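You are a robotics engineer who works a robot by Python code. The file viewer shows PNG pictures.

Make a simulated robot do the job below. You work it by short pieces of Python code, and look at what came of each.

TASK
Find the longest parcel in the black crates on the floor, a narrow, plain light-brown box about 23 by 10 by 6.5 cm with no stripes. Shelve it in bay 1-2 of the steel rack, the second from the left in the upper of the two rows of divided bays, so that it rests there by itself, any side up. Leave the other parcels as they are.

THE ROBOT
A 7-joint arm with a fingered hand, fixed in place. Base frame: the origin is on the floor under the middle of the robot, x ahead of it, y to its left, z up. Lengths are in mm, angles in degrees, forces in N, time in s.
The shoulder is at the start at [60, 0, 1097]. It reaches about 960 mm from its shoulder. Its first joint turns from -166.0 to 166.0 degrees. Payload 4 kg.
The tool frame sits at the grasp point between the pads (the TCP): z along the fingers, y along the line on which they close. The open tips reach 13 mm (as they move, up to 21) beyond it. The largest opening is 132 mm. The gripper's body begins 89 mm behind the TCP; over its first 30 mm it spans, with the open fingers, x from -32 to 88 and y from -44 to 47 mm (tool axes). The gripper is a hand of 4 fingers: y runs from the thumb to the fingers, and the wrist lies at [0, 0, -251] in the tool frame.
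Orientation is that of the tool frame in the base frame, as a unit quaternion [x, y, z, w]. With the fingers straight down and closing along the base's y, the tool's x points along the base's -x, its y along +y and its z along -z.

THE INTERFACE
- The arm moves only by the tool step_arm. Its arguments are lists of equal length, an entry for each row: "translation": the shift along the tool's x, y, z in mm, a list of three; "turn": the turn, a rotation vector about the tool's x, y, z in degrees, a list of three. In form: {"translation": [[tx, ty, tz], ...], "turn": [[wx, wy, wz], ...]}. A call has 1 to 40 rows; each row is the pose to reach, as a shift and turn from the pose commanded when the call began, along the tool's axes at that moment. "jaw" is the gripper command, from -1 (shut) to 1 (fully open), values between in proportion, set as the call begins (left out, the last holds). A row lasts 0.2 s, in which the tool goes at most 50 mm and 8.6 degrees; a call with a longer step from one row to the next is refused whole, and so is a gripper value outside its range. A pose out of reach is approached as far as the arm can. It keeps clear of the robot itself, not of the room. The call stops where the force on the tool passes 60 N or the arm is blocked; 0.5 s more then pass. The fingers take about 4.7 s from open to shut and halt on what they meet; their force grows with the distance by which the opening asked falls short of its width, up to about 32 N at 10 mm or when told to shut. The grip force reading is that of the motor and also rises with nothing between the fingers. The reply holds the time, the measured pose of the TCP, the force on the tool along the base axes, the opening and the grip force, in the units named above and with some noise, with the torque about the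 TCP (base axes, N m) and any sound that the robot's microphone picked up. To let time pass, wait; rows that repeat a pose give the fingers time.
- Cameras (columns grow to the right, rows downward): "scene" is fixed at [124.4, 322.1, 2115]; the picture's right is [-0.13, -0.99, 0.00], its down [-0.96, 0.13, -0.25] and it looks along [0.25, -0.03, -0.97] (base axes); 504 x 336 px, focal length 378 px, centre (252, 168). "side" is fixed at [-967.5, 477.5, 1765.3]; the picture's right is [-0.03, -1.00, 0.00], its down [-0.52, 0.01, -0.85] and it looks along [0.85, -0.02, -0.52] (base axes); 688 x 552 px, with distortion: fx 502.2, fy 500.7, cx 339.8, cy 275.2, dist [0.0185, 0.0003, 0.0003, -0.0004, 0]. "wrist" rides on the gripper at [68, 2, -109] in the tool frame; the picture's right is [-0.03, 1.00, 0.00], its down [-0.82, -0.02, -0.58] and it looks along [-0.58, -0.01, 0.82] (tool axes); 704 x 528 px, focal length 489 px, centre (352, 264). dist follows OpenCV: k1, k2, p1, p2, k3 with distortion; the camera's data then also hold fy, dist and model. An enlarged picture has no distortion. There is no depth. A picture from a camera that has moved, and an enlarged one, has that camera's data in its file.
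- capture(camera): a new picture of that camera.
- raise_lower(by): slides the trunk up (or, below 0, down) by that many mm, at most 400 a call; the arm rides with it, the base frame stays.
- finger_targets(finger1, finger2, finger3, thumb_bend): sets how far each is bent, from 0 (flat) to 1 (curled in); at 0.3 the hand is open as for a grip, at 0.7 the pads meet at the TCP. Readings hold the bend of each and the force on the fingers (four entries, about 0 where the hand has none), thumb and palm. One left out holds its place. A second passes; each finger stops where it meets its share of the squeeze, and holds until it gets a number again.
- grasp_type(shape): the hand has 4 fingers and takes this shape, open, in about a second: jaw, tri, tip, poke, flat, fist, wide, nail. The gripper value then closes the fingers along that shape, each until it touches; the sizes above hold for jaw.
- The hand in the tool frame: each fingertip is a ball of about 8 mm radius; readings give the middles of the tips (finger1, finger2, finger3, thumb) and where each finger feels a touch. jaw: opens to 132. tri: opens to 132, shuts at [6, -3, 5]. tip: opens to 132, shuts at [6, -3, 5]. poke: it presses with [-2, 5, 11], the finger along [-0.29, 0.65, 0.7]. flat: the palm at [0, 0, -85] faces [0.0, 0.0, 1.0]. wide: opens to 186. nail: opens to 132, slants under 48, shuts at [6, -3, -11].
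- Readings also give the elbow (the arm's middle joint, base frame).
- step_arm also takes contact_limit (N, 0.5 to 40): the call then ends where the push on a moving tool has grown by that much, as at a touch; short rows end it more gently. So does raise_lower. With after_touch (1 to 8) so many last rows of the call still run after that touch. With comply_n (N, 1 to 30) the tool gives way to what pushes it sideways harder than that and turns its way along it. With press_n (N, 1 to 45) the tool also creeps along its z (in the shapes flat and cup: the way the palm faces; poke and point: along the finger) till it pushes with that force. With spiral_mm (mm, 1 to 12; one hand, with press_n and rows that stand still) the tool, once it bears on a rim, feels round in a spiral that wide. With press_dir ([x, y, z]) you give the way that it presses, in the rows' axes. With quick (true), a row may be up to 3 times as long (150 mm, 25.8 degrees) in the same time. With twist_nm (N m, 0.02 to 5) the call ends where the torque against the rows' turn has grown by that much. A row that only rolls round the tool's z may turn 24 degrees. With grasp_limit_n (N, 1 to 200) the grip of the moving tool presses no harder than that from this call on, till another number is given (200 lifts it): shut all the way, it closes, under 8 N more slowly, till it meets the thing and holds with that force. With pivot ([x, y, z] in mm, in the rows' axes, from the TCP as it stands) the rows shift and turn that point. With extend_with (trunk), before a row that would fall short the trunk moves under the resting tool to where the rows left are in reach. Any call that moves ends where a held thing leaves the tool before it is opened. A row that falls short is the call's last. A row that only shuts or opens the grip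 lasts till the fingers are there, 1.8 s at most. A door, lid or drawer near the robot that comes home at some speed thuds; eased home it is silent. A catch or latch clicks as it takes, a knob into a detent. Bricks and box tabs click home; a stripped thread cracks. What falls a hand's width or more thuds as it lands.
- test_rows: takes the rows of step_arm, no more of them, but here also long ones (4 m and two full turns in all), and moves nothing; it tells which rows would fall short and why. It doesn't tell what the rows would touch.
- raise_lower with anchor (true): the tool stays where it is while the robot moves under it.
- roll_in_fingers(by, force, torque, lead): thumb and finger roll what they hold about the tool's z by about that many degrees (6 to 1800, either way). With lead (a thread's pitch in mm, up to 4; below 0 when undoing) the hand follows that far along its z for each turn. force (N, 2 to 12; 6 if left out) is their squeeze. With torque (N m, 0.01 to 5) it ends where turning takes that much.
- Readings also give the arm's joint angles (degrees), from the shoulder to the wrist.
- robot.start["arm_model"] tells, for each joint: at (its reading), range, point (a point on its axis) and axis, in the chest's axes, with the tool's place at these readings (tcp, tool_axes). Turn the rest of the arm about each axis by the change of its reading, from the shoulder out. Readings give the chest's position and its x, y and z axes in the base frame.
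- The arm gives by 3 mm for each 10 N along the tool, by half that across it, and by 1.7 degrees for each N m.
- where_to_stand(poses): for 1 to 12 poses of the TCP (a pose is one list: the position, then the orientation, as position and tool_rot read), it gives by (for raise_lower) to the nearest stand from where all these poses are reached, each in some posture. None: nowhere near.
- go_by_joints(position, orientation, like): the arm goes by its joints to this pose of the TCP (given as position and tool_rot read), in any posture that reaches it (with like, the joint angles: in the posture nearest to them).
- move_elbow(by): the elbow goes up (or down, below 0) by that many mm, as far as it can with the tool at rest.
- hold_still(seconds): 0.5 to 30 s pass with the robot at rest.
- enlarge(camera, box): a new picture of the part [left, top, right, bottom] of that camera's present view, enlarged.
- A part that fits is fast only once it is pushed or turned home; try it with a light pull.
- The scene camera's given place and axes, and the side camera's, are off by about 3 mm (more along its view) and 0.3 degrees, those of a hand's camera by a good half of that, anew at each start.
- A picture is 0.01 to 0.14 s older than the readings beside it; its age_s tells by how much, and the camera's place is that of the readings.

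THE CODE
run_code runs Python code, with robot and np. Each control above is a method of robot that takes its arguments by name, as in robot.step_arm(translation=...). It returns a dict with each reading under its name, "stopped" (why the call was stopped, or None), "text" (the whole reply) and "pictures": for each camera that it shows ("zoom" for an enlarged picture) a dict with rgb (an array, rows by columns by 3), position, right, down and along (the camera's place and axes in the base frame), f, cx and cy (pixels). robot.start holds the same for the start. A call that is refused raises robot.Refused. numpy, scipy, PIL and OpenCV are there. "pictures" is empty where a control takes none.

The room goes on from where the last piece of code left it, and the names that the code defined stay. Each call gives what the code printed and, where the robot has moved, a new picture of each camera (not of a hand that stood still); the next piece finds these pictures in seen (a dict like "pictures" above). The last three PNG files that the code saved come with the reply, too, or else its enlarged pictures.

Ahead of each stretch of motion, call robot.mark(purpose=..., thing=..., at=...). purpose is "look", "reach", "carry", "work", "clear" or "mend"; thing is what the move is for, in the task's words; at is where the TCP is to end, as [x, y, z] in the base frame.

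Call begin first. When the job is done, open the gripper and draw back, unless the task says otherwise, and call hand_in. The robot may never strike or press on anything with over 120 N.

Request:
begin()

```text
The code runs in /workdir/runs/start0.
time_s: 0.0
position: [214.6, 262.0, 1382.3]
tool_rot: [0.0, 1.0, 0.0, 0.0]
wrist_force: [-0.5, 0.5, -0.6]
torque: [0.0, 0.0, 0.01]
gripper_width: 132.1
grip_force: 0.1
shape: jaw
bend: [0.3, 0.3, 0.3, 0.3]
finger forces: [0.0, 0.0, 0.0, 0.1, 0.0, 0.0]
fingertips: [[17.6, 73.8, 5.9], [-18.1, 74.6, 4.7], [-17.5, -73.6, 5.5], [18.0, -73.5, 4.4]]
joint angles: [-56.9, -3.5, 2.1, 70.1, 0.1, 113.4, -30.9]
elbow: [66.0, 13.9, 1468.1]
trunk travel left (down, up): [-542.0, 48.0]
chest position: [-0.5, -0.6, 1094.6]
chest axes: [[1.0, -0.0002, -0.0001], [0.0002, 1.0, -0.0001], [0.0001, 0.0001, 1.0]]
at 0 s; pictures: scene, wrist, side
```

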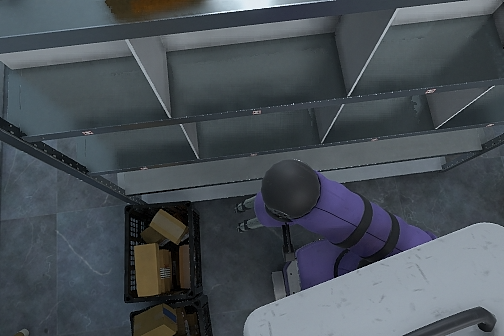

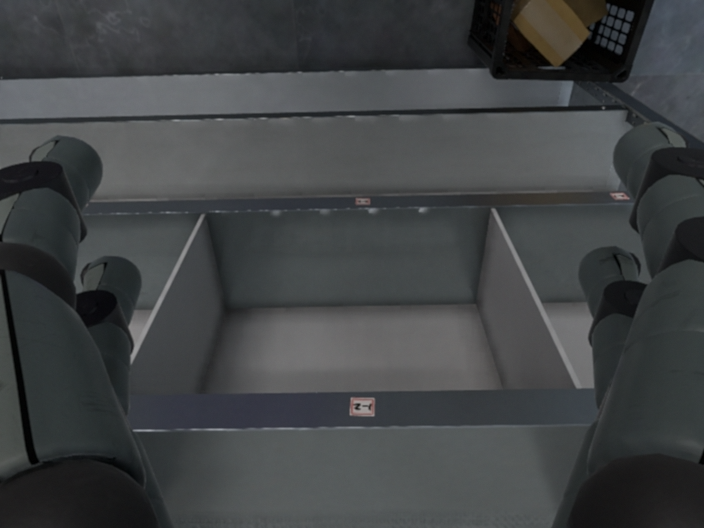

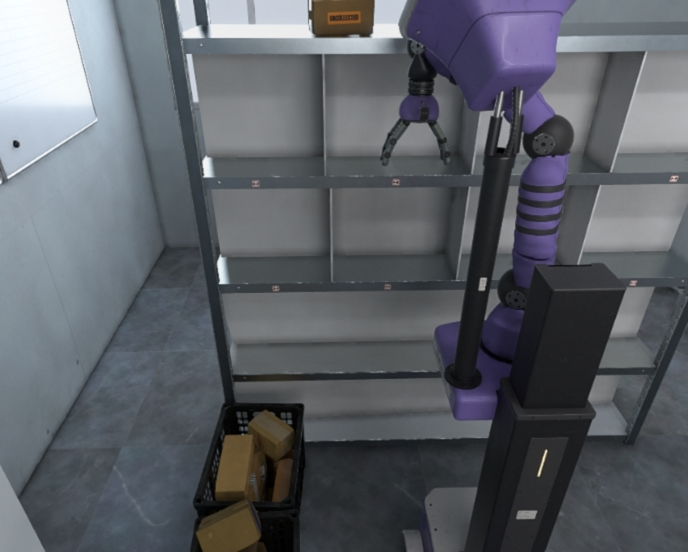

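```python
from PIL import Image
print(robot.start.keys())
print(robot.start['arm_model'])
for k,v in robot.start['pictures'].items():
    print(k,{a:b for a,b in v.items() if a!='rgb'})
a=robot.enlarge(camera='scene',box=[110,190,230,336]); Image.fromarray(a['pictures']['zoom']['rgb']).save('a.png')
b=robot.enlarge(camera='side',box=[170,390,330,552]); Image.fromarray(b['pictures']['zoom']['rgb']).save('b.png')
print({a:b for a,b in a['pictures']['zoom'].items() if a!='rgb'})
```

```text
dict_keys(['stopped', 'text', 'time_s', 'position', 'tool_rot', 'wrist_force', 'torque', 'gripper_width', 'grip_force', 'shape', 'bend', 'finger forces', 'fingertips', 'joint angles', 'elbow', 'trunk travel left (down, up)', 'chest position', 'chest axes', 'pictures', 'arm_model'])
{'at': [-56.9, -3.46, 2.12, 70.1, 0.14, 113.36, -30.92], 'range': [[-164.0, 164.0], [-84.0, 118.0], [-147.0, 147.0], [2.0, 147.0], [-164.0, 164.0], [-115.0, 115.0], [-172.0, 172.0]], 'point': [[59.9, -0.1, -165.4], [59.9, -0.1, 0.2], [56.2, -5.7, 110.9], [67.0, 13.3, 371.4], [109.1, 83.9, 447.8], [215.1, 260.8, 536.9], [215.1, 260.8, 466.9]], 'axis': [[0.0001, 0.0001, -1.0], [-0.8377, 0.5461, 0.0], [-0.0331, -0.0506, 0.9982], [-0.8573, 0.5148, -0.0023], [0.4718, 0.7874, 0.3966], [-0.8578, 0.514, 0.0], [0.0001, 0.0001, -1.0]], 'slides': [False, False, False, False, False, False, False], 'tcp': [215.1, 260.8, 285.5], 'tool_axes': [[-1.0, 0.0002, -0.0001], [0.0002, 1.0, 0.0001], [0.0001, 0.0001, -1.0]]}
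scene {'position': array([ 124.4,  322.1, 2115. ]), 'right': array([-0.1322, -0.9912,  0.    ]), 'down': array([-0.9597,  0.128 , -0.2502]), 'along': array([ 0.248 , -0.0331, -0.9682]), 'f': 378.0, 'cx': 252.0, 'cy': 168.0, 'age_s': 0.108}
wrist {'position': array([ 146.8,  263.2, 1491.8]), 'right': array([ 0.0259,  0.9997, -0.0015]), 'down': array([ 0.8162, -0.0204,  0.5774]), 'along': array([ 0.5771, -0.0162, -0.8165]), 'f': 489.0, 'cx': 352.0, 'cy': 264.0, 'age_s': 0.114}
side {'position': array([-967.5,  477.5, 1765.3]), 'right': array([-0.0251, -0.9997,  0.    ]), 'down': array([-0.5199,  0.013 , -0.8541]), 'along': array([ 0.8539, -0.0214, -0.52  ]), 'f': 502.2, 'cx': 339.8, 'cy': 275.2, 'fy': 500.7, 'dist': array([ 0.0185,  0.0003,  0.0003, -0.0004,  0.    ]), 'model': 'radial', 'age_s': 0.101}
{'position': array([ 124.4,  322.1, 2115. ]), 'right': array([-0.1322, -0.9912,  0.    ]), 'down': array([-0.9597,  0.128 , -0.2502]), 'along': array([ 0.248 , -0.0331, -0.9682]), 'f': 870.0, 'cx': 440.7, 'cy': -50.6, 'age_s': 0.108}
at 0 s; pictures: a.png, b.png
```

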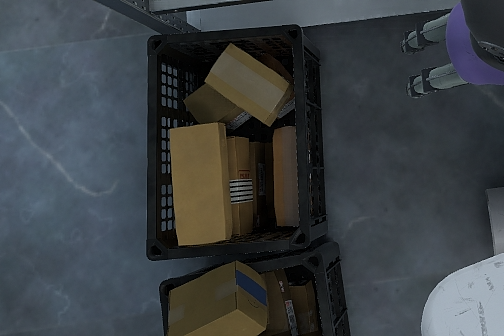

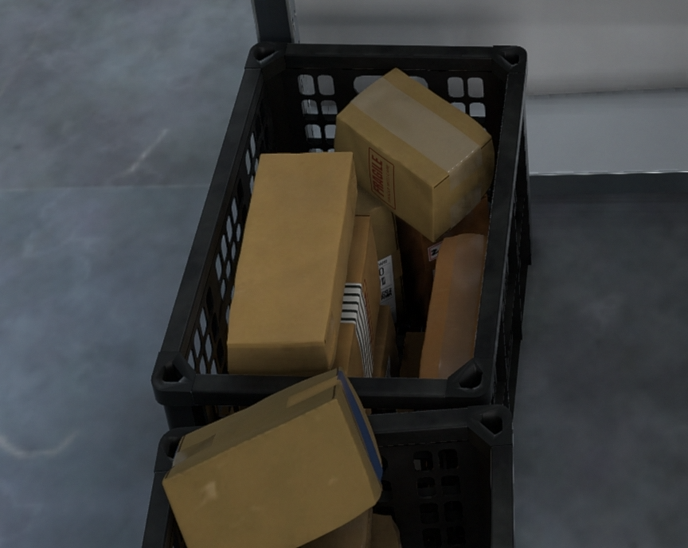

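```python
import cv2
def zoom(cam,box,name,scale=1):
    r=robot.enlarge(camera=cam,box=box); p=r['pictures']['zoom']
    im=Image.fromarray(p['rgb'])
    if scale!=1: im=im.resize((im.width*scale,im.height*scale),Image.BICUBIC)
    im.save(name); print(name,p['rgb'].shape,p['f'],p['cx'],p['cy'])
    return p
zs=zoom('scene',[115,238,205,302],'a.png',2)
zd=zoom('side',[190,425,295,510],'b.png',2)
zc=zoom('scene',[110,280,230,336],'c.png',2)
```

```text
a.png (336, 504, 3) 1984.6 735.0 -367.5
b.png (548, 688, 3) 3246.8 970.4 -967.7
c.png (336, 504, 3) 1587.7 596.4 -369.6
at 0 s; pictures: a.png, b.png, c.png
```

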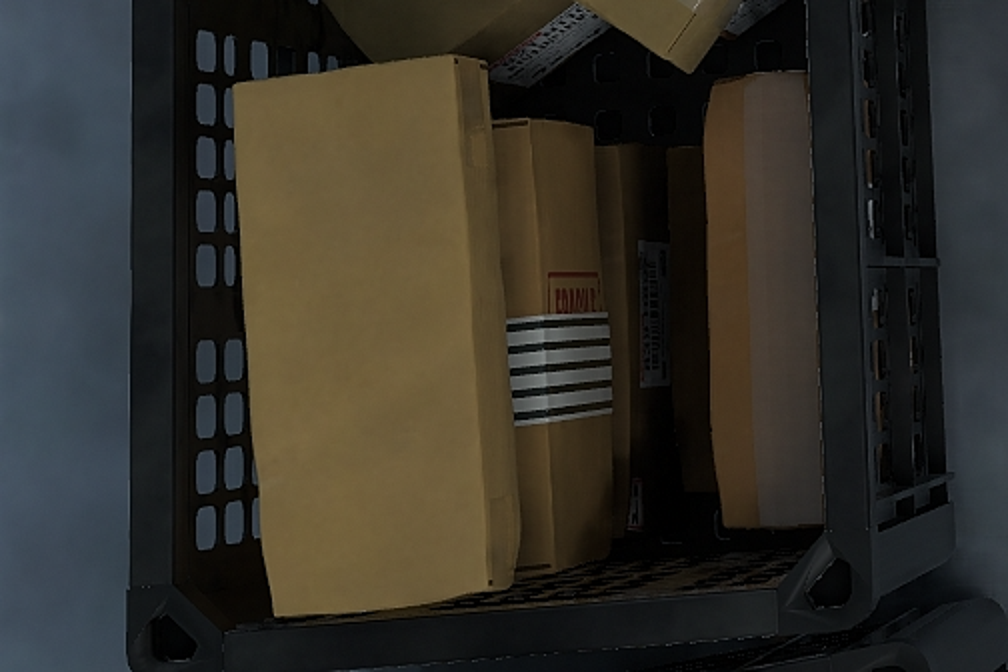

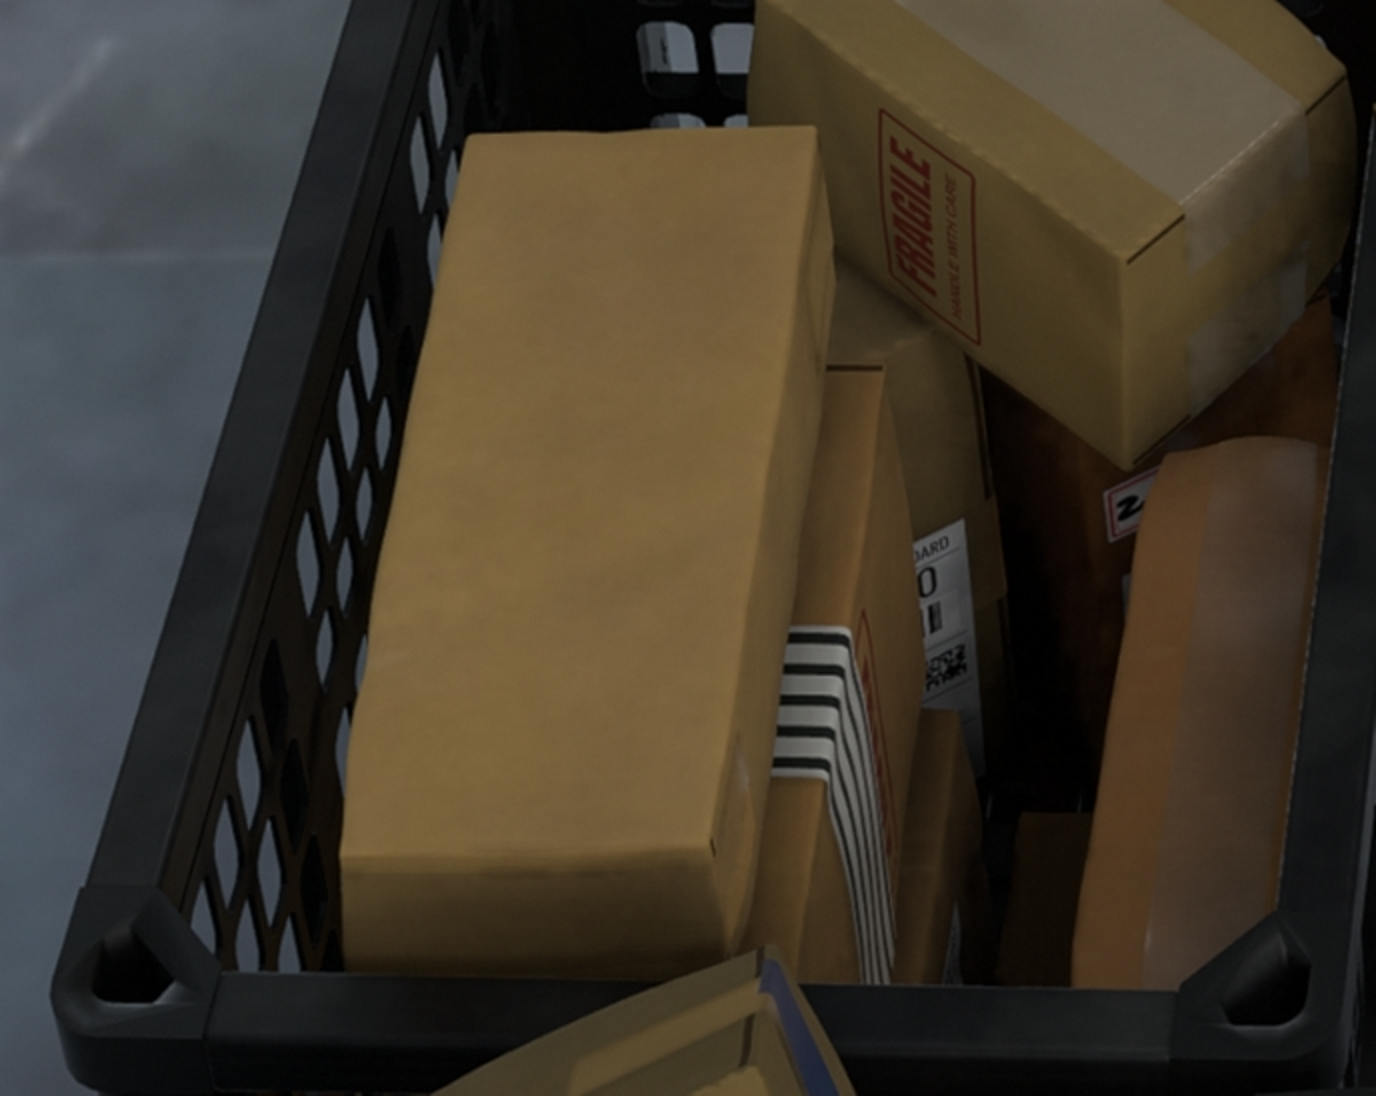

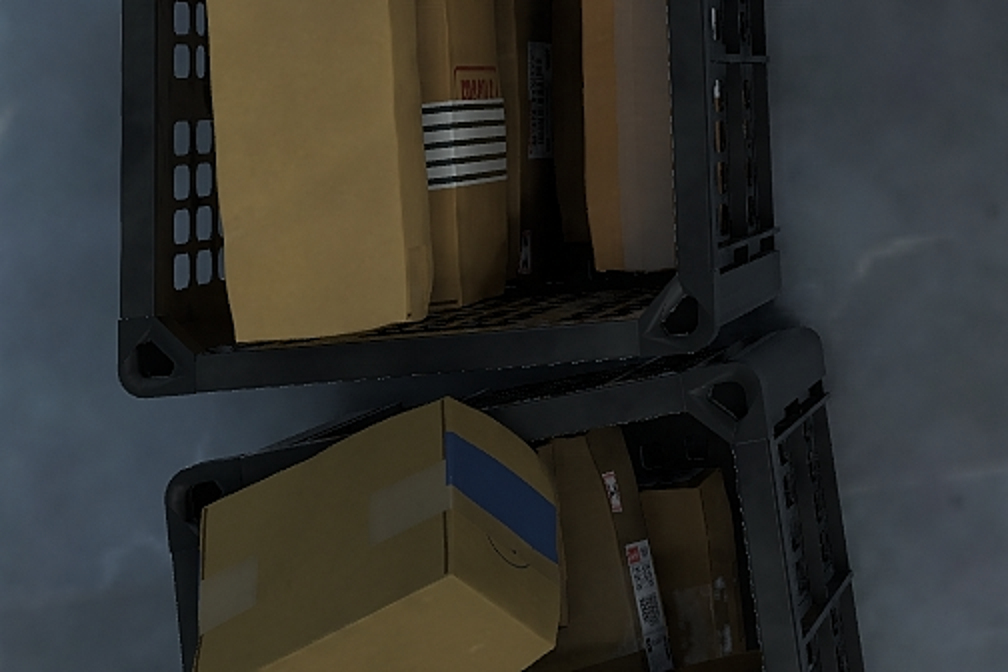

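```python
np.set_printoptions(precision=1,suppress=True)
def ray(p,u,v,s=1):
    u=(u+0.5)/s-0.5; v=(v+0.5)/s-0.5
    x=(u-p['cx'])/p['f']; y=(v-p['cy'])/p.get('fy',p['f'])
    if p.get('dist') is not None:
        K=np.array([[p['f'],0,p['cx']],[0,p.get('fy',p['f']),p['cy']],[0,0,1.]])
        x,y=cv2.undistortPoints(np.array([[[u,v]]],float),K,np.array(p['dist']))[0,0]
    d=np.array(p['along'])+x*np.array(p['right'])+y*np.array(p['down'])
    return np.array(p['position'],float),d/np.linalg.norm(d)
def tri(*rays):
    A=np.zeros((3,3));b=np.zeros(3)
    for o,d in rays:
        M=np.eye(3)-np.outer(d,d);A+=M;b+=M@o
    X=np.linalg.solve(A,b)
    return X,[np.linalg.norm(np.cross(X-o,d)) for o,d in rays]
def proj(p,X,s=1):
    d=np.array(X,float)-p['position']; z=d@p['along']
    u=p['cx']+p['f']*(d@p['right'])/z; v=p['cy']+p.get('fy',p['f'])*(d@p['down'])/z
    return np.array([(u+.5)*s-.5,(v+.5)*s-.5])
def onplane(r,ax,val):
    o,d=r; return o+d*(val-o[ax])/d[ax]
pairs={'FL':((234,85),(468,135)),'FR':((454,55),(816,127)),'NR':((489,590),(712,850)),'NL':((274,616),(341,856)),
'crateNLhole':((165,640),(115,960)),'crateNRhole':((828,580),(1268,980)),'stripeFar':((544,315),(848,628)),'stripeNear':((548,422),(829,778)),'st_far':((528,120),(884,368))}
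P={}
for k,(a,b) in pairs.items():
    X,e=tri(ray(zs,*a,2),ray(zd,*b,2));P[k]=X;print(k,X,np.round(e,1))
for a,b in [('FL','FR'),('FR','NR'),('NR','NL'),('NL','FL')]: print(a,b,np.linalg.norm(P[a]-P[b]))
rs=zoom('scene',[120,0,400,186],'a.png',2)
rd=zoom('side',[290,20,520,204],'b.png',2)
rd2=zoom('side',[150,0,688,430],'c.png',2)
```

```text
FL [283.4 852.3 336. ] [3.1 3.1]
FR [283.6 755.8 336.2] [3.4 3.4]
NR [ 57.6 755.2 335.5] [2. 2.]
NL [ 59.1 847.2 334.1] [2.2 2.2]
crateNLhole [ 54.2 905.5 301.4] [3.4 3.4]
crateNRhole [ 41.1 617.5 302.3] [2.7 2.7]
stripeFar [169.4 739.1 272. ] [3.3 3.3]
stripeNear [123.  739.5 273. ] [2.3 2.3]
st_far [256.  739.9 269.8] [2.8 2.8]
FL FR 96.5628328324235
FR NR 226.03928955266875
NR NL 92.02697727653255
NL FL 224.40039362540716
a.png (336, 504, 3) 680.4 237.6 302.4
b.png (548, 688, 3) 1498.8 149.9 760.5
c.png (548, 688, 3) 640.6 244.3 350.2
at 0 s; pictures: a.png, b.png, c.png
```

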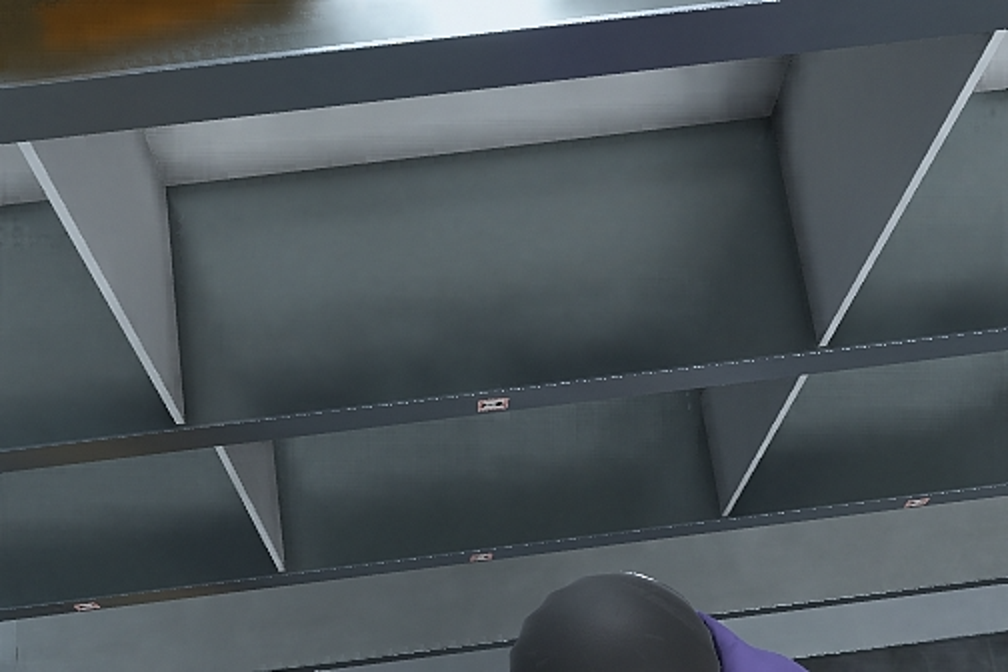

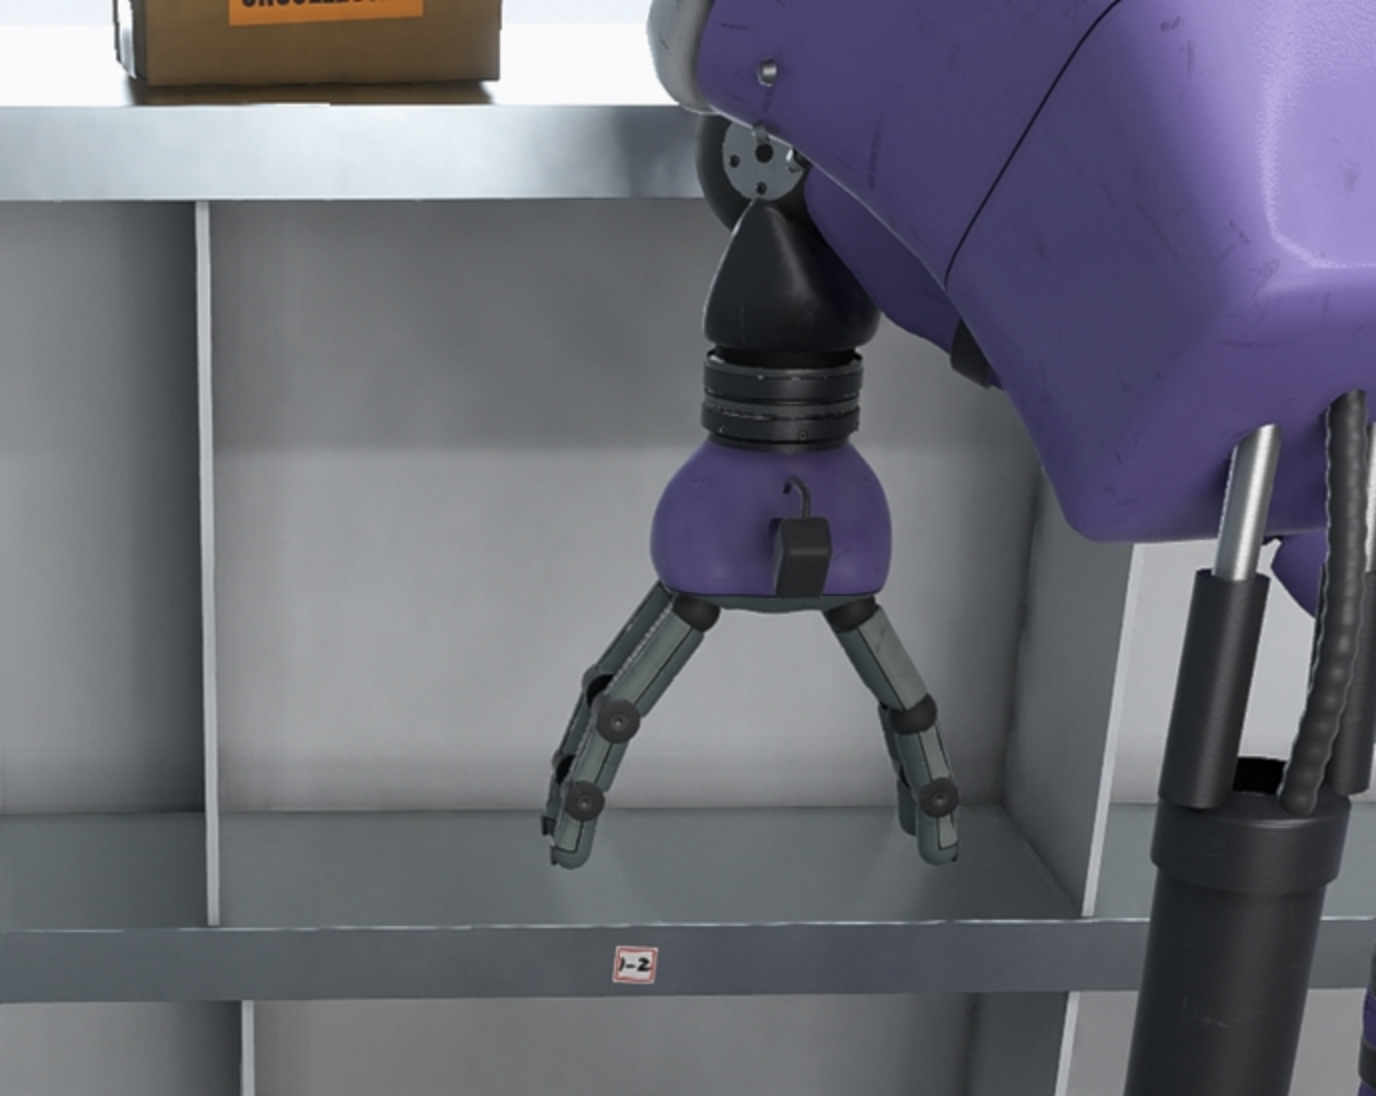

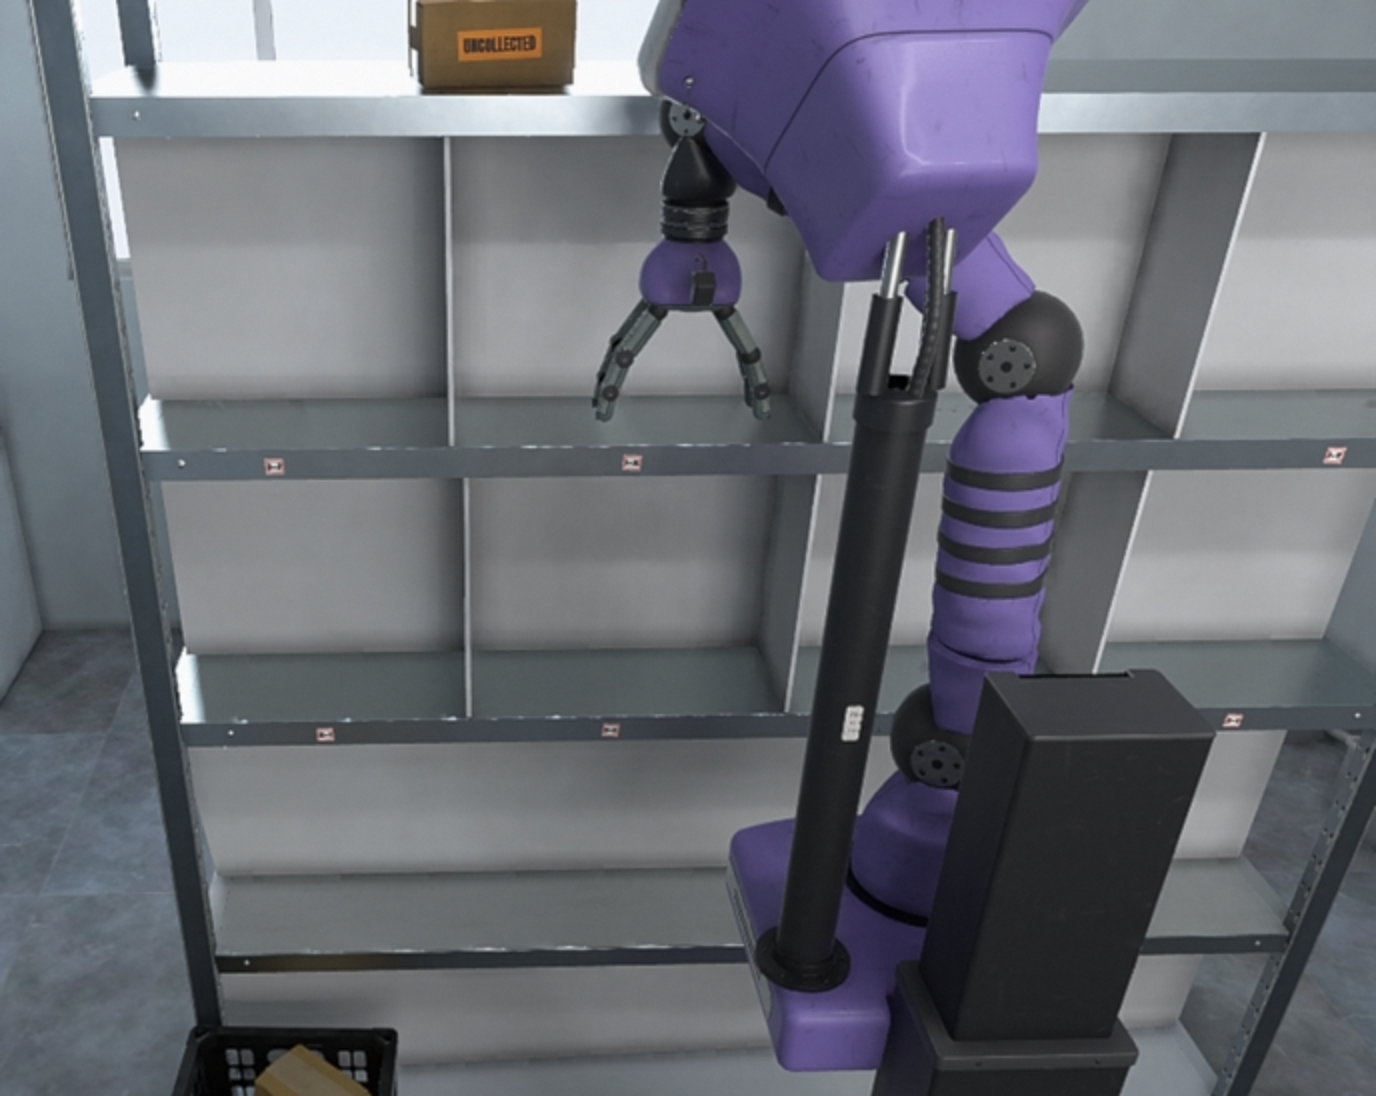

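```python
w0=robot.start['pictures']['wrist']
pairs={'Lfront':((181,423),(213,925),(579,388)),'Rfront':((822,346),(1087,916),None),'label':((493,405),(635,965),(362,407)),
'Ltop':((24,143),(202,202),None),'Rback':((771,116),(1003,805),None),'Lback':((167,187),(218,812),None)}
for k,(a,b,c) in pairs.items():
    rr=[ray(rs,*a,2),ray(rd,*b,2)]
    X,e=tri(*rr);P[k]=X;print(k,X,np.round(e,1))
    if c:
        X,e=tri(*rr,ray(w0,*c));print('   w',X,np.round(e,1))
        X,e=tri(rr[1],ray(w0,*c));print('   side+w',X,np.round(e,1))
for uv in [(202,202),(690,198),(202,106),(213,928),(1087,920),(213,1000)]:
    print(uv,onplane(ray(rd,*uv,2),0,P['label'][0]))
# check cameras with fingertips
from scipy.spatial.transform import Rotation as Ro
R0=Ro.from_quat(robot.start['tool_rot']).as_matrix()
for t in robot.start['fingertips']:
    X=np.array(robot.start['position'])+R0@np.array(t); print(X,proj(rd,X,2))
a=zoom('scene',[225,185,285,240],'a.png',2)
for t in robot.start['fingertips']:
    X=np.array(robot.start['position'])+R0@np.array(t); print(X,proj(a,X,2))
ft_s=a
```

```text
Lfront [ 511.   482.1 1224.4] [3.3 3.3]
   w [ 516.2  477.2 1204.9] [ 5.3 19.1 23.4]
   side+w [ 504.4  472.2 1210.3] [20.9 20.9]
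Rfront [ 507.7   28.8 1227.8] [5. 5.]
label [ 504.1  263.  1203.8] [4.1 4.1]
   w [ 504.6  262.9 1205.2] [4.1 4.5 2.2]
   side+w [ 517.9  263.8 1198.1] [1.5 1.5]
Ltop [ 507.8  481.9 1568.2] [3.4 3.4]
Rback [ 696.4   29.4 1225.5] [5.1 5.1]
Lback [ 698.9  478.7 1222.6] [4. 4.]
(202, 202) [ 504.1  485.2 1569.7]
(690, 198) [ 504.1  263.5 1570.6]
(202, 106) [ 504.1  484.5 1609.2]
(213, 928) [ 504.1  485.4 1226. ]
(1087, 920) [ 504.1   34.7 1226.2]
(213, 1000) [ 504.1  486.  1187. ]
[ 197.   335.8 1376.4] [581.2 834.1]
[ 232.7  336.6 1377.6] [570.3 803. ]
[ 232.1  188.4 1376.8] [930.  802.6]
[ 196.6  188.5 1377.9] [948.1 827.8]
a.png (336, 504, 3) 2309.3 233.7 -103.9
[ 197.   335.8 1376.4] [321.8 529.5]
[ 232.7  336.6 1377.6] [288.9 306.9]
[ 232.1  188.4 1376.8] [1200.4  190.4]
[ 196.6  188.5 1377.9] [1239.   407.9]
at 0 s; pictures: a.png
```

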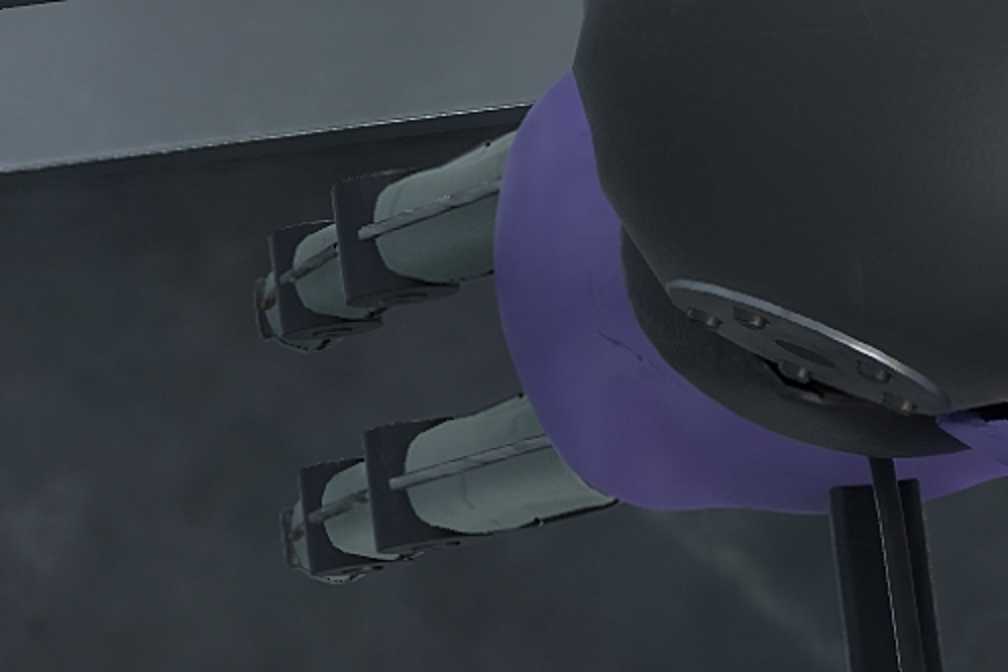

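```python
from scipy.optimize import least_squares
def corr(p,q):
    R=Ro.from_rotvec(np.radians(q[:3])).as_matrix(); o=dict(p)
    for k in('right','down','along'): o[k]=R@p[k]
    o['position']=p['position']+q[3:6]; return o
ties=[(zs,(234,85),zd,(468,135)),(zs,(454,55),zd,(816,127)),(zs,(489,590),zd,(712,850)),(zs,(274,616),zd,(341,856)),(zs,(544,315),zd,(848,628)),(zs,(548,422),zd,(829,778)),(zs,(528,120),zd,(884,368)),
(zs,(165,640),zd,(115,960)),(zs,(828,580),zd,(1268,980)),
(rs,(181,423),rd,(213,925)),(rs,(822,346),rd,(1087,916)),(rs,(493,405),rd,(635,965)),(rs,(24,143),rd,(202,202)),(rs,(771,116),rd,(1003,805))]
p0=np.array(robot.start['position'])
tips=[p0+R0@np.array(t) for t in ([18,74,5],[-18,74,5],[-18,-74,5],[18,-74,5])]
def res(q):
    a,b,c=q[:6],q[6:12],q[12:]; r=[]
    for p1,u1,p2,u2 in ties:
        o1,d1=ray(corr(p1,a),*u1,2);o2,d2=ray(corr(p2,b),*u2,2);n=np.cross(d1,d2);r.append((o1-o2)@n/np.linalg.norm(n)/1.0)
    r+=list((proj(corr(rd,b),tips[0],2)-[570,848])/3)+list((proj(corr(rd,b),tips[3],2)-[938,845])/3)
    r+=list((proj(corr(ft_s,a),tips[0],2)-[325,535])/10)+list((proj(corr(ft_s,a),tips[1],2)-[298,305])/10)
    X,e=tri(ray(corr(rs,a),493,405,2),ray(corr(rd,b),635,965,2)); r+=list((proj(corr(w0,c),X)-[362,407])/1)
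    r+=list(a[:3]/.2)+list(a[3:]/3)+list(b[:3]/.2)+list(b[3:]/3)+list(c[:3]/.15)+list(c[3:]/1.7)
    return np.array(r)
s=least_squares(res,np.zeros(18)); qs,qd=s.x[:6],s.x[6:12]; print(np.round(s.x,2).tolist(),s.cost)
for p1,u1,p2,u2 in ties:
    print(*tri(ray(corr(p1,qs),*u1,2),ray(corr(p2,qd),*u2,2)))
def Rt(th,ph=0,yaw=0):
    return (Ro.from_euler('z',yaw,degrees=True)*Ro.from_euler('x',th,degrees=True)*Ro.from_euler('y',ph,degrees=True)*Ro.from_quat([0,1,0,0]))
for y in (800,785,770,755):
  for th in (0,10,14,17,20,23,26,30,35):
    r=robot.where_to_stand(poses=[[165,y,315]+list(Rt(th).as_quat())]); print(y,th,r.get('by'),end=' | ')
  print()
print(r['text'])
```

```text
[0.04, 0.02, 0.18, 0.29, 0.87, 0.87, -0.03, -0.18, -0.2, 1.63, -0.64, 1.59, -0.01, -0.04, -0.01, 0.4, -0.2, 0.5] 6.619284828676618
[279.7 846.3 354.9] [np.float64(0.031070114213200162), np.float64(0.031070114213517686)]
[280.2 750.8 354.4] [np.float64(0.20899111561585548), np.float64(0.2089911156156705)]
[ 56.4 750.5 352.3] [np.float64(0.501420835432104), np.float64(0.501420835432273)]
[ 57.7 841.5 351.7] [np.float64(0.3271266192722539), np.float64(0.3271266192722714)]
[167.2 734.4 290.1] [np.float64(0.39472272389081653), np.float64(0.39472272389059065)]
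[121.2 734.8 290.9] [np.float64(0.4910185183785743), np.float64(0.4910185183781681)]
[252.9 735.1 288.5] [np.float64(0.29755435325860996), np.float64(0.2975543532588021)]
[ 52.8 899.2 319.8] [np.float64(0.9197120184733479), np.float64(0.9197120184734627)]
[ 40.4 614.2 318.4] [np.float64(0.037756020666499246), np.float64(0.03775602066611519)]
[ 506.   479.6 1234.4] [np.float64(0.16297632334332862), np.float64(0.16297632334302461)]
[ 505.3   28.8 1235.1] [np.float64(0.3635514780566839), np.float64(0.3635514780565926)]
[ 500.3  262.1 1212.8] [np.float64(0.012789884007925639), np.float64(0.01278988400778592)]
[ 501.5  479.  1576.4] [np.float64(0.3786755555237702), np.float64(0.37867555552357757)]
[ 691.9   29.8 1233.8] [np.float64(0.15163306950938357), np.float64(0.15163306950949174)]
800 0 None | 800 10 None | 800 14 None | 800 17 None | 800 20 None | 800 23 None | 800 26 None | 800 30 None | 800 35 -500.0 | 
785 0 None | 785 10 None | 785 14 None | 785 17 None | 785 20 None | 785 23 None | 785 26 None | 785 30 None | 785 35 -500.0 | 
770 0 None | 770 10 None | 770 14 None | 770 17 None | 770 20 None | 770 23 None | 770 26 None | 770 30 -500.0 | 770 35 -500.0 | 
755 0 None | 755 10 None | 755 14 None | 755 17 None | 755 20 None | 755 23 -500.0 | 755 26 -500.0 | 755 30 -500.0 | 755 35 -500.0 | 
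by: -500.0
at 0 s; pictures: scene, wrist, side
```

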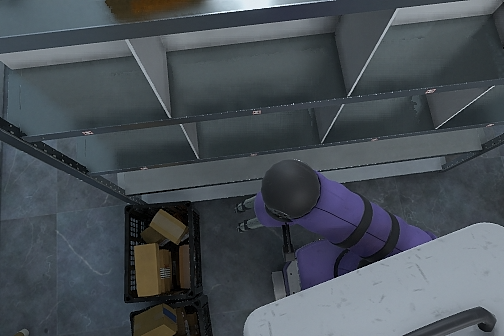

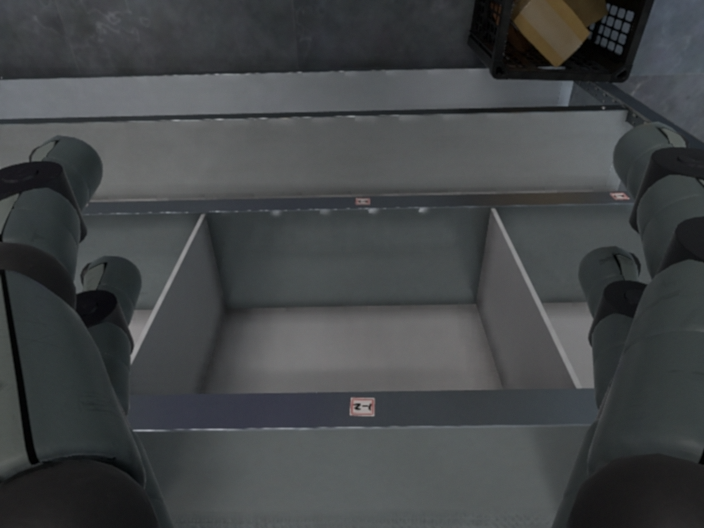

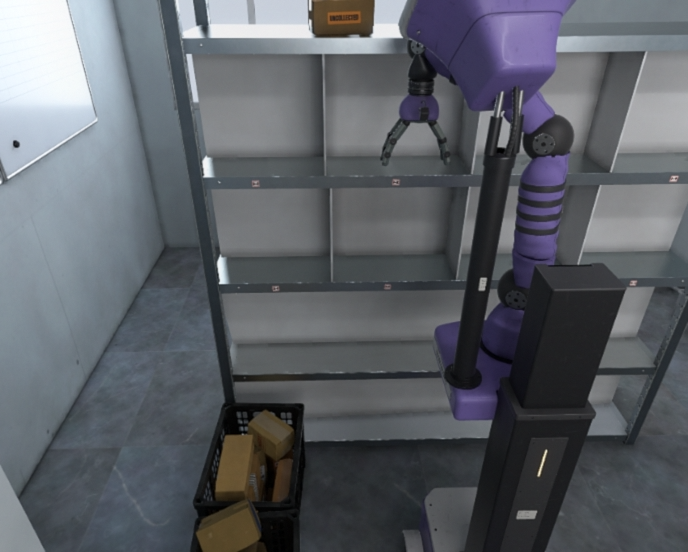

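```python
am=robot.start['arm_model']; q0=np.array(am['at']); PT=np.array(am['point']); AX=np.array(am['axis']); AX/=np.linalg.norm(AX,axis=1)[:,None]
rng=np.array(am['range'])
def fk(q,chest=(0,0,1097)):
    R=np.eye(3);t=np.zeros(3);pts=[]
    for i in range(7):
        pts.append(R@PT[i]+t+chest)
        Ri=Ro.from_rotvec(AX[i]*np.radians(q[i]-q0[i])).as_matrix()
        t=R@(PT[i]-Ri@PT[i])+t;R=R@Ri
    return R@np.array(am['tcp'])+t+chest,R@np.array(am['tool_axes']).T,np.array(pts)
for e in (2,5,10,15,20,25,30,40):
    q=q0.copy();q[3]=e;_,_,pts=fk(q);print(e,np.linalg.norm(pts[5]-pts[1]))
cur={'p':p0.copy(),'R':Ro.from_quat(robot.start['tool_rot'])}
def rows(poses,base=None):
    b=base or cur
    return dict(translation=[b['R'].inv().apply(np.array(p,float)-b['p']).tolist() for p,R in poses],turn=[np.degrees((b['R'].inv()*R).as_rotvec()).tolist() for p,R in poses])
for th in (20,22,24,26,28,30,33):
    r=robot.test_rows(**rows([([165,600,1200],Rt(th)),([165,720,335+542+100],Rt(th)),([165,797,335+542],Rt(th))])); print(th,r['text'])
```

```text
2 701.2211329473697
5 702.6281865212691
10 703.9061490085509
15 703.8482973885497
20 702.4547428002325
25 699.7281625079393
30 695.673795322188
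40 683.6154053204134
20 would fall short: row 3 (row 3: the arm is stretched; short by 19.0 mm and 0.0 degrees; no clear posture reaches the last pose from here; it does with the tool turned by [30.0, 0.0, 0.0] degrees about the base axes; with extend_with the robot looks for a place from which the rows are in reach)
fingertips at the last pose, as now bent (base frame): [[148.0, 867.0, 897.0], [184.0, 867.0, 897.0], [184.0, 728.0, 847.0], [148.0, 728.0, 847.0]]
22 would fall short: row 3 (row 3: the arm is stretched; short by 4.0 mm and 0.0 degrees; no clear posture reaches the last pose from here; it does with the tool turned by [15.0, 0.0, 0.0] degrees about the base axes; with extend_with the robot looks for a place from which the rows are in reach)
fingertips at the last pose, as now bent (base frame): [[148.0, 866.0, 900.0], [184.0, 866.0, 900.0], [184.0, 729.0, 844.0], [148.0, 729.0, 844.0]]
24 every row is in reach
fingertips at the last pose, as now bent (base frame): [[148.0, 866.0, 902.0], [184.0, 866.0, 902.0], [184.0, 730.0, 842.0], [148.0, 730.0, 842.0]]
26 every row is in reach
fingertips at the last pose, as now bent (base frame): [[148.0, 865.0, 905.0], [184.0, 865.0, 905.0], [184.0, 732.0, 840.0], [148.0, 732.0, 840.0]]
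28 every row is in reach
fingertips at the last pose, as now bent (base frame): [[148.0, 864.0, 907.0], [184.0, 864.0, 907.0], [184.0, 733.0, 838.0], [148.0, 733.0, 838.0]]
30 every row is in reach
fingertips at the last pose, as now bent (base frame): [[148.0, 863.0, 909.0], [184.0, 862.0, 909.0], [184.0, 734.0, 835.0], [148.0, 734.0, 835.0]]
33 every row is in reach
fingertips at the last pose, as now bent (base frame): [[148.0, 861.0, 913.0], [184.0, 861.0, 913.0], [184.0, 737.0, 832.0], [148.0, 737.0, 832.0]]
at 0 s; pictures: scene, wrist, side
```

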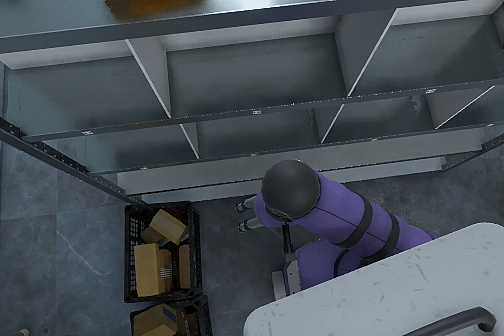

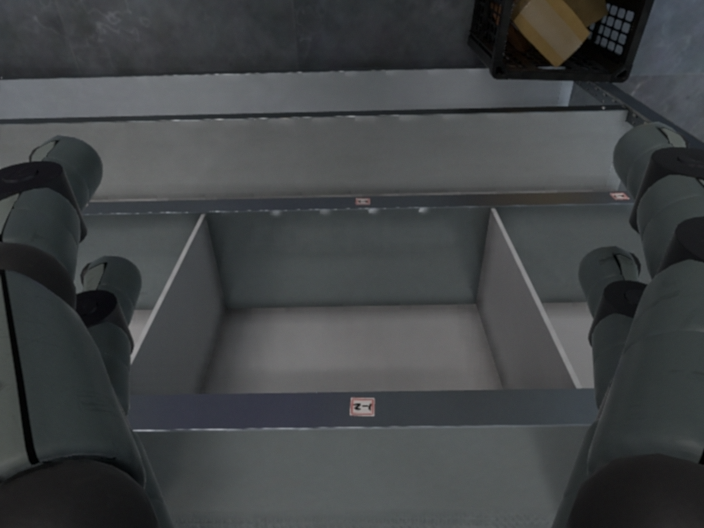

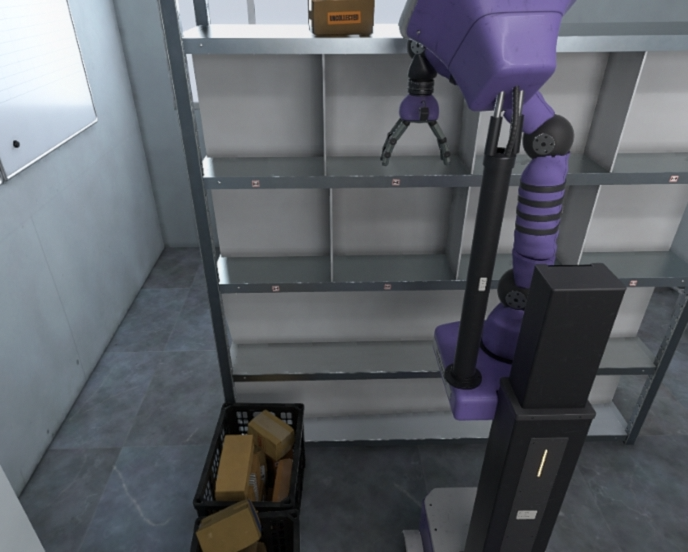

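```python
ZS,ZD=corr(zs,qs),corr(zd,qd)
for k,a,b in [('orange far corner',(713,85),(1165,455)),('fragile top corner',(668,60),(1128,262)),('fragile low corner',(690,73),(1128,468))]:
    print(k,*tri(ray(ZS,*a,2),ray(ZD,*b,2)))
print('blue box corner',*tri(ray(corr(zc,qs),446,397,2),ray(ZD,765,948,2)))
for uv in [(175,100),(175,580),(228,630),(775,590),(810,60),(826,520)]: print(uv,onplane(ray(ZS,*uv,2),2,319))
for uv in [(234,85),(241,250),(250,400),(260,500),(274,616),(465,200),(480,400)]: print('top edge',uv,onplane(ray(ZS,*uv,2),2,353))
for uv in [(488,64),(503,300),(519,520),(513,585)]: print('low edge',uv,onplane(ray(ZS,*uv,2),2,290))
a=zoom('scene',[135,198,205,252],'a.png',2)
b=zoom('side',[235,400,310,470],'b.png',1)
c=zoom('wrist',[470,0,650,100],'c.png',1)
```

```text
orange far corner [261.2 660.6 239.1] [np.float64(0.16604385244574268), np.float64(0.16604385244566167)]
fragile top corner [269.6 667.1 309.5] [np.float64(0.25471933468816804), np.float64(0.25471933468846863)]
fragile low corner [269.1 673.  224.2] [np.float64(0.27932497426317193), np.float64(0.27932497426329533)]
blue box corner [ 16.9 730.2 369.2] [np.float64(0.2760146914679495), np.float64(0.27601469146770996)]
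(175, 100) [279.7 883.2 319. ]
(175, 580) [ 76.7 893.  319. ]
(228, 630) [ 53.3 871.4 319. ]
(775, 590) [ 39.3 637.  319. ]
(810, 60) [260.7 602.4 319. ]
(826, 520) [ 65.1 612.7 319. ]
top edge (234, 85) [279.9 846.8 353. ]
top edge (241, 250) [209.6 847.5 353. ]
top edge (250, 400) [146.8 846.9 353. ]
top edge (260, 500) [105.4 844.9 353. ]
top edge (274, 616) [ 57.7 841.5 353. ]
top edge (465, 200) [218.1 750.3 353. ]
top edge (480, 400) [134.1 749.5 353. ]
low edge (488, 64) [279.9 751.3 290. ]
low edge (503, 300) [175.9 751.7 290. ]
low edge (519, 520) [ 81.6 751.1 290. ]
low edge (513, 585) [ 54.8 755.6 290. ]
a.png (336, 504, 3) 2352.1 762.2 -186.7
b.png (548, 688, 3) 3935.1 869.7 -978.4
c.png (528, 704, 3) 1912.6 -461.5 1032.5
at 0 s; pictures: a.png, b.png, c.png
```

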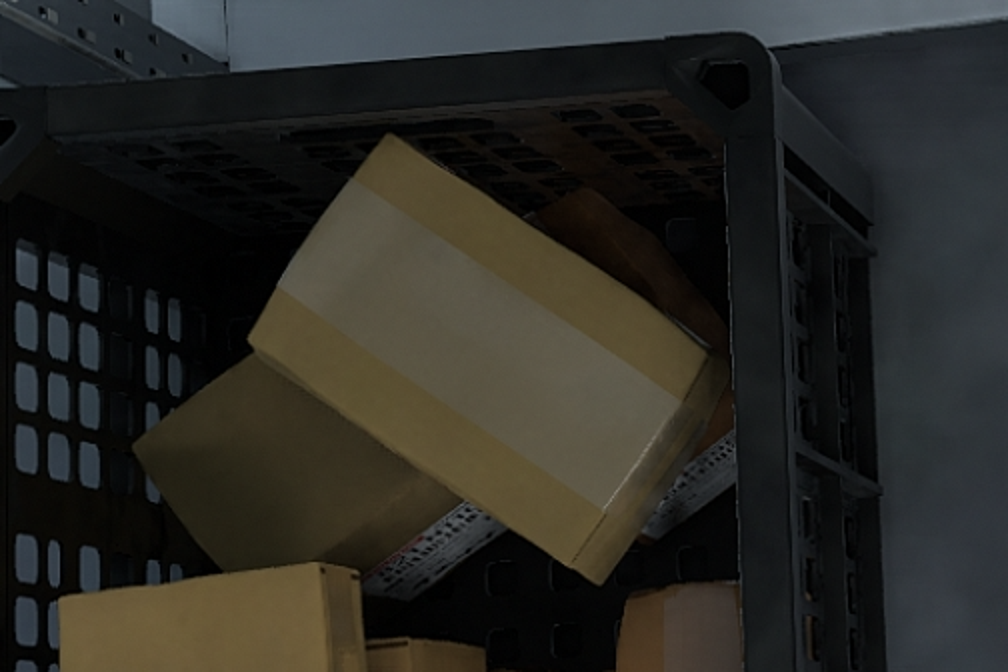

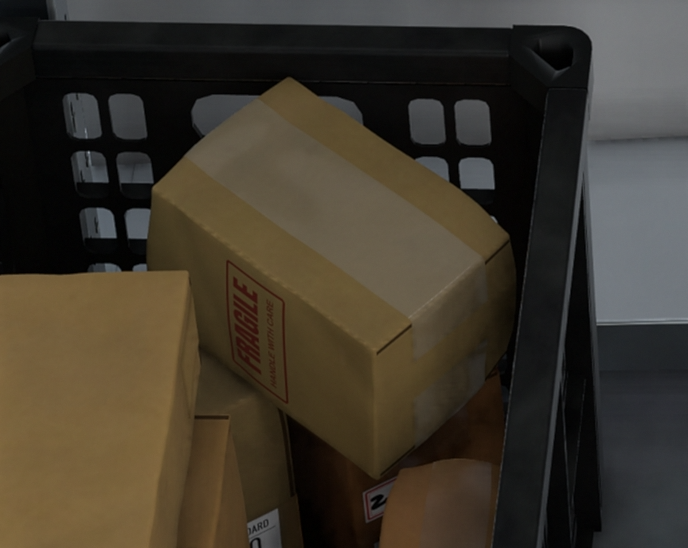

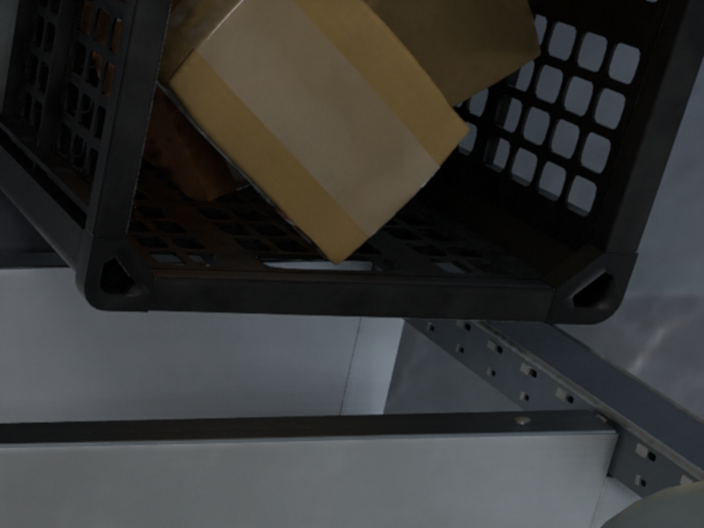

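```python
from scipy.spatial.transform import Slerp
from scipy.interpolate import BSpline
def upd(r,show=True):
    cur['p']=np.array(r['position'],float);cur['R']=Ro.from_quat(r['tool_rot']);cur['r']=r
    if show: print(r['text'])
    return r
def tipsw(r): return np.array(r['position'])+Ro.from_quat(r['tool_rot']).apply(np.array(r['fingertips']))
def path(ctrl,vmax=40,wmax=6,start=None,ramp=3):
    # smooth B-spline through control poses, eased at both ends
    s=start or (cur['p'],cur['R']); c=[s]+list(ctrl)
    X=np.array([np.r_[p,np.degrees((R*s[1].inv()).as_rotvec())] for p,R in c],float)
    k=min(2,len(c)-1); t=np.r_[[0]*k,np.linspace(0,1,len(c)-k+1),[1]*k]
    D=BSpline(t,X,k)(np.linspace(0,1,600))
    d=np.diff(D,axis=0); L=np.r_[0,np.cumsum(np.maximum(np.linalg.norm(d[:,:3],axis=1)/vmax,np.linalg.norm(d[:,3:],axis=1)/wmax))]
    n=1
    while True:
        i=np.arange(1,n+1); w=np.minimum(1,np.minimum(i,n+1-i)/ramp)
        if w.sum()>=L[-1]: break
        n+=1
    ss=np.cumsum(w)/w.sum()*L[-1]
    Y=np.array([np.interp(ss,L,D[:,j]) for j in range(6)]).T
    return [(y[:3],Ro.from_rotvec(np.radians(y[3:]))*s[1]) for y in Y]
Rg=Rt(22,-20)
pre=np.array([168,695+251*Rg.apply([0,0,1])[1],415]); print(pre)
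robot.mark(purpose='reach',thing='the long plain light-brown parcel',at=pre.tolist())
upd(robot.grasp_type(shape='wide'),False); print(cur['r']['fingertips'],cur['r']['bend'])
upd(robot.raise_lower(by=-400),False); print(cur['r']['stopped'])
upd(robot.raise_lower(by=-125))
pp=path([([175,720,600],Rt(20,-18)),(pre,Rg)],vmax=42)
t=robot.test_rows(**rows(pp)); print(len(pp),t['text'])
if t['text'].startswith('every row'):
    upd(robot.step_arm(**rows(pp),jaw=0.7)); print(tipsw(cur['r']))
```

```text
[168.  783.4 415. ]
[[17.7, 101.6, -11.6], [-17.8, 101.7, -11.1], [-18.5, -102.0, -12.2], [17.6, -100.7, -13.0]] [0.03, 0.03, 0.03, 0.0]
None
time_s: 8.3
position: [215.1, 260.8, 857.0]
tool_rot: [0.0, 1.0, 0.0, 0.0]
wrist_force: [0.7, 0.8, 0.2]
torque: [0.0, -0.02, -0.03]
gripper_width: 186.1
grip_force: 0.1
shape: wide
bend: [0.02, 0.02, 0.02, 0.0]
finger forces: [0.0, 0.0, 0.1, 0.0, 0.0, 0.1]
fingertips: [[17.7, 101.6, -11.6], [-17.8, 101.7, -11.1], [-18.5, -102.0, -12.2], [17.6, -100.7, -13.0]]
joint angles: [-58.2, -3.4, 0.9, 70.0, 0.1, 113.4, -30.9]
elbow: [66.4, 11.1, 942.6]
trunk travel left (down, up): [-17.0, 573.0]
chest position: [-0.5, -0.6, 570.9]
chest axes: [[1.0, -0.0002, -0.0001], [0.0002, 1.0, -0.0001], [0.0001, 0.0001, 1.0]]
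19 every row is in reach
fingertips at the last pose, as now bent (base frame): [[147.0, 876.0, 458.0], [181.0, 872.0, 470.0], [181.0, 682.0, 393.0], [147.0, 687.0, 384.0]]
time_s: 12.5
position: [169.0, 784.0, 416.8]
tool_rot: [0.033, 0.967, 0.187, 0.171]
wrist_force: [0.8, -0.9, 0.4]
torque: [0.0, -0.03, 0.0]
gripper_width: 159.2
grip_force: 0.1
shape: wide
bend: [0.18, 0.18, 0.18, 0.1]
finger forces: [0.0, 0.0, 0.0, 0.1, 0.0, 0.0]
fingertips: [[18.8, 87.1, -3.6], [-18.6, 86.2, -2.9], [-18.1, -86.9, -3.7], [18.1, -87.2, -3.3]]
joint angles: [-87.0, 72.7, 5.5, 25.6, -28.0, 61.6, 10.6]
elbow: [75.7, 363.6, 649.7]
joints allow a turn about the tool's z of: [170.0, -180.0]
trunk travel left (down, up): [-17.0, 573.0]
chest position: [-0.6, -0.6, 570.9]
chest axes: [[1.0, -0.0002, -0.0001], [0.0002, 1.0, -0.0002], [0.0001, 0.0002, 1.0]]
[[150.1 866.  446.4]
 [185.5 860.6 457.4]
 [184.7 699.8 393.4]
 [150.9 704.2 381.4]]
at 13 s; pictures: scene, wrist, side
```

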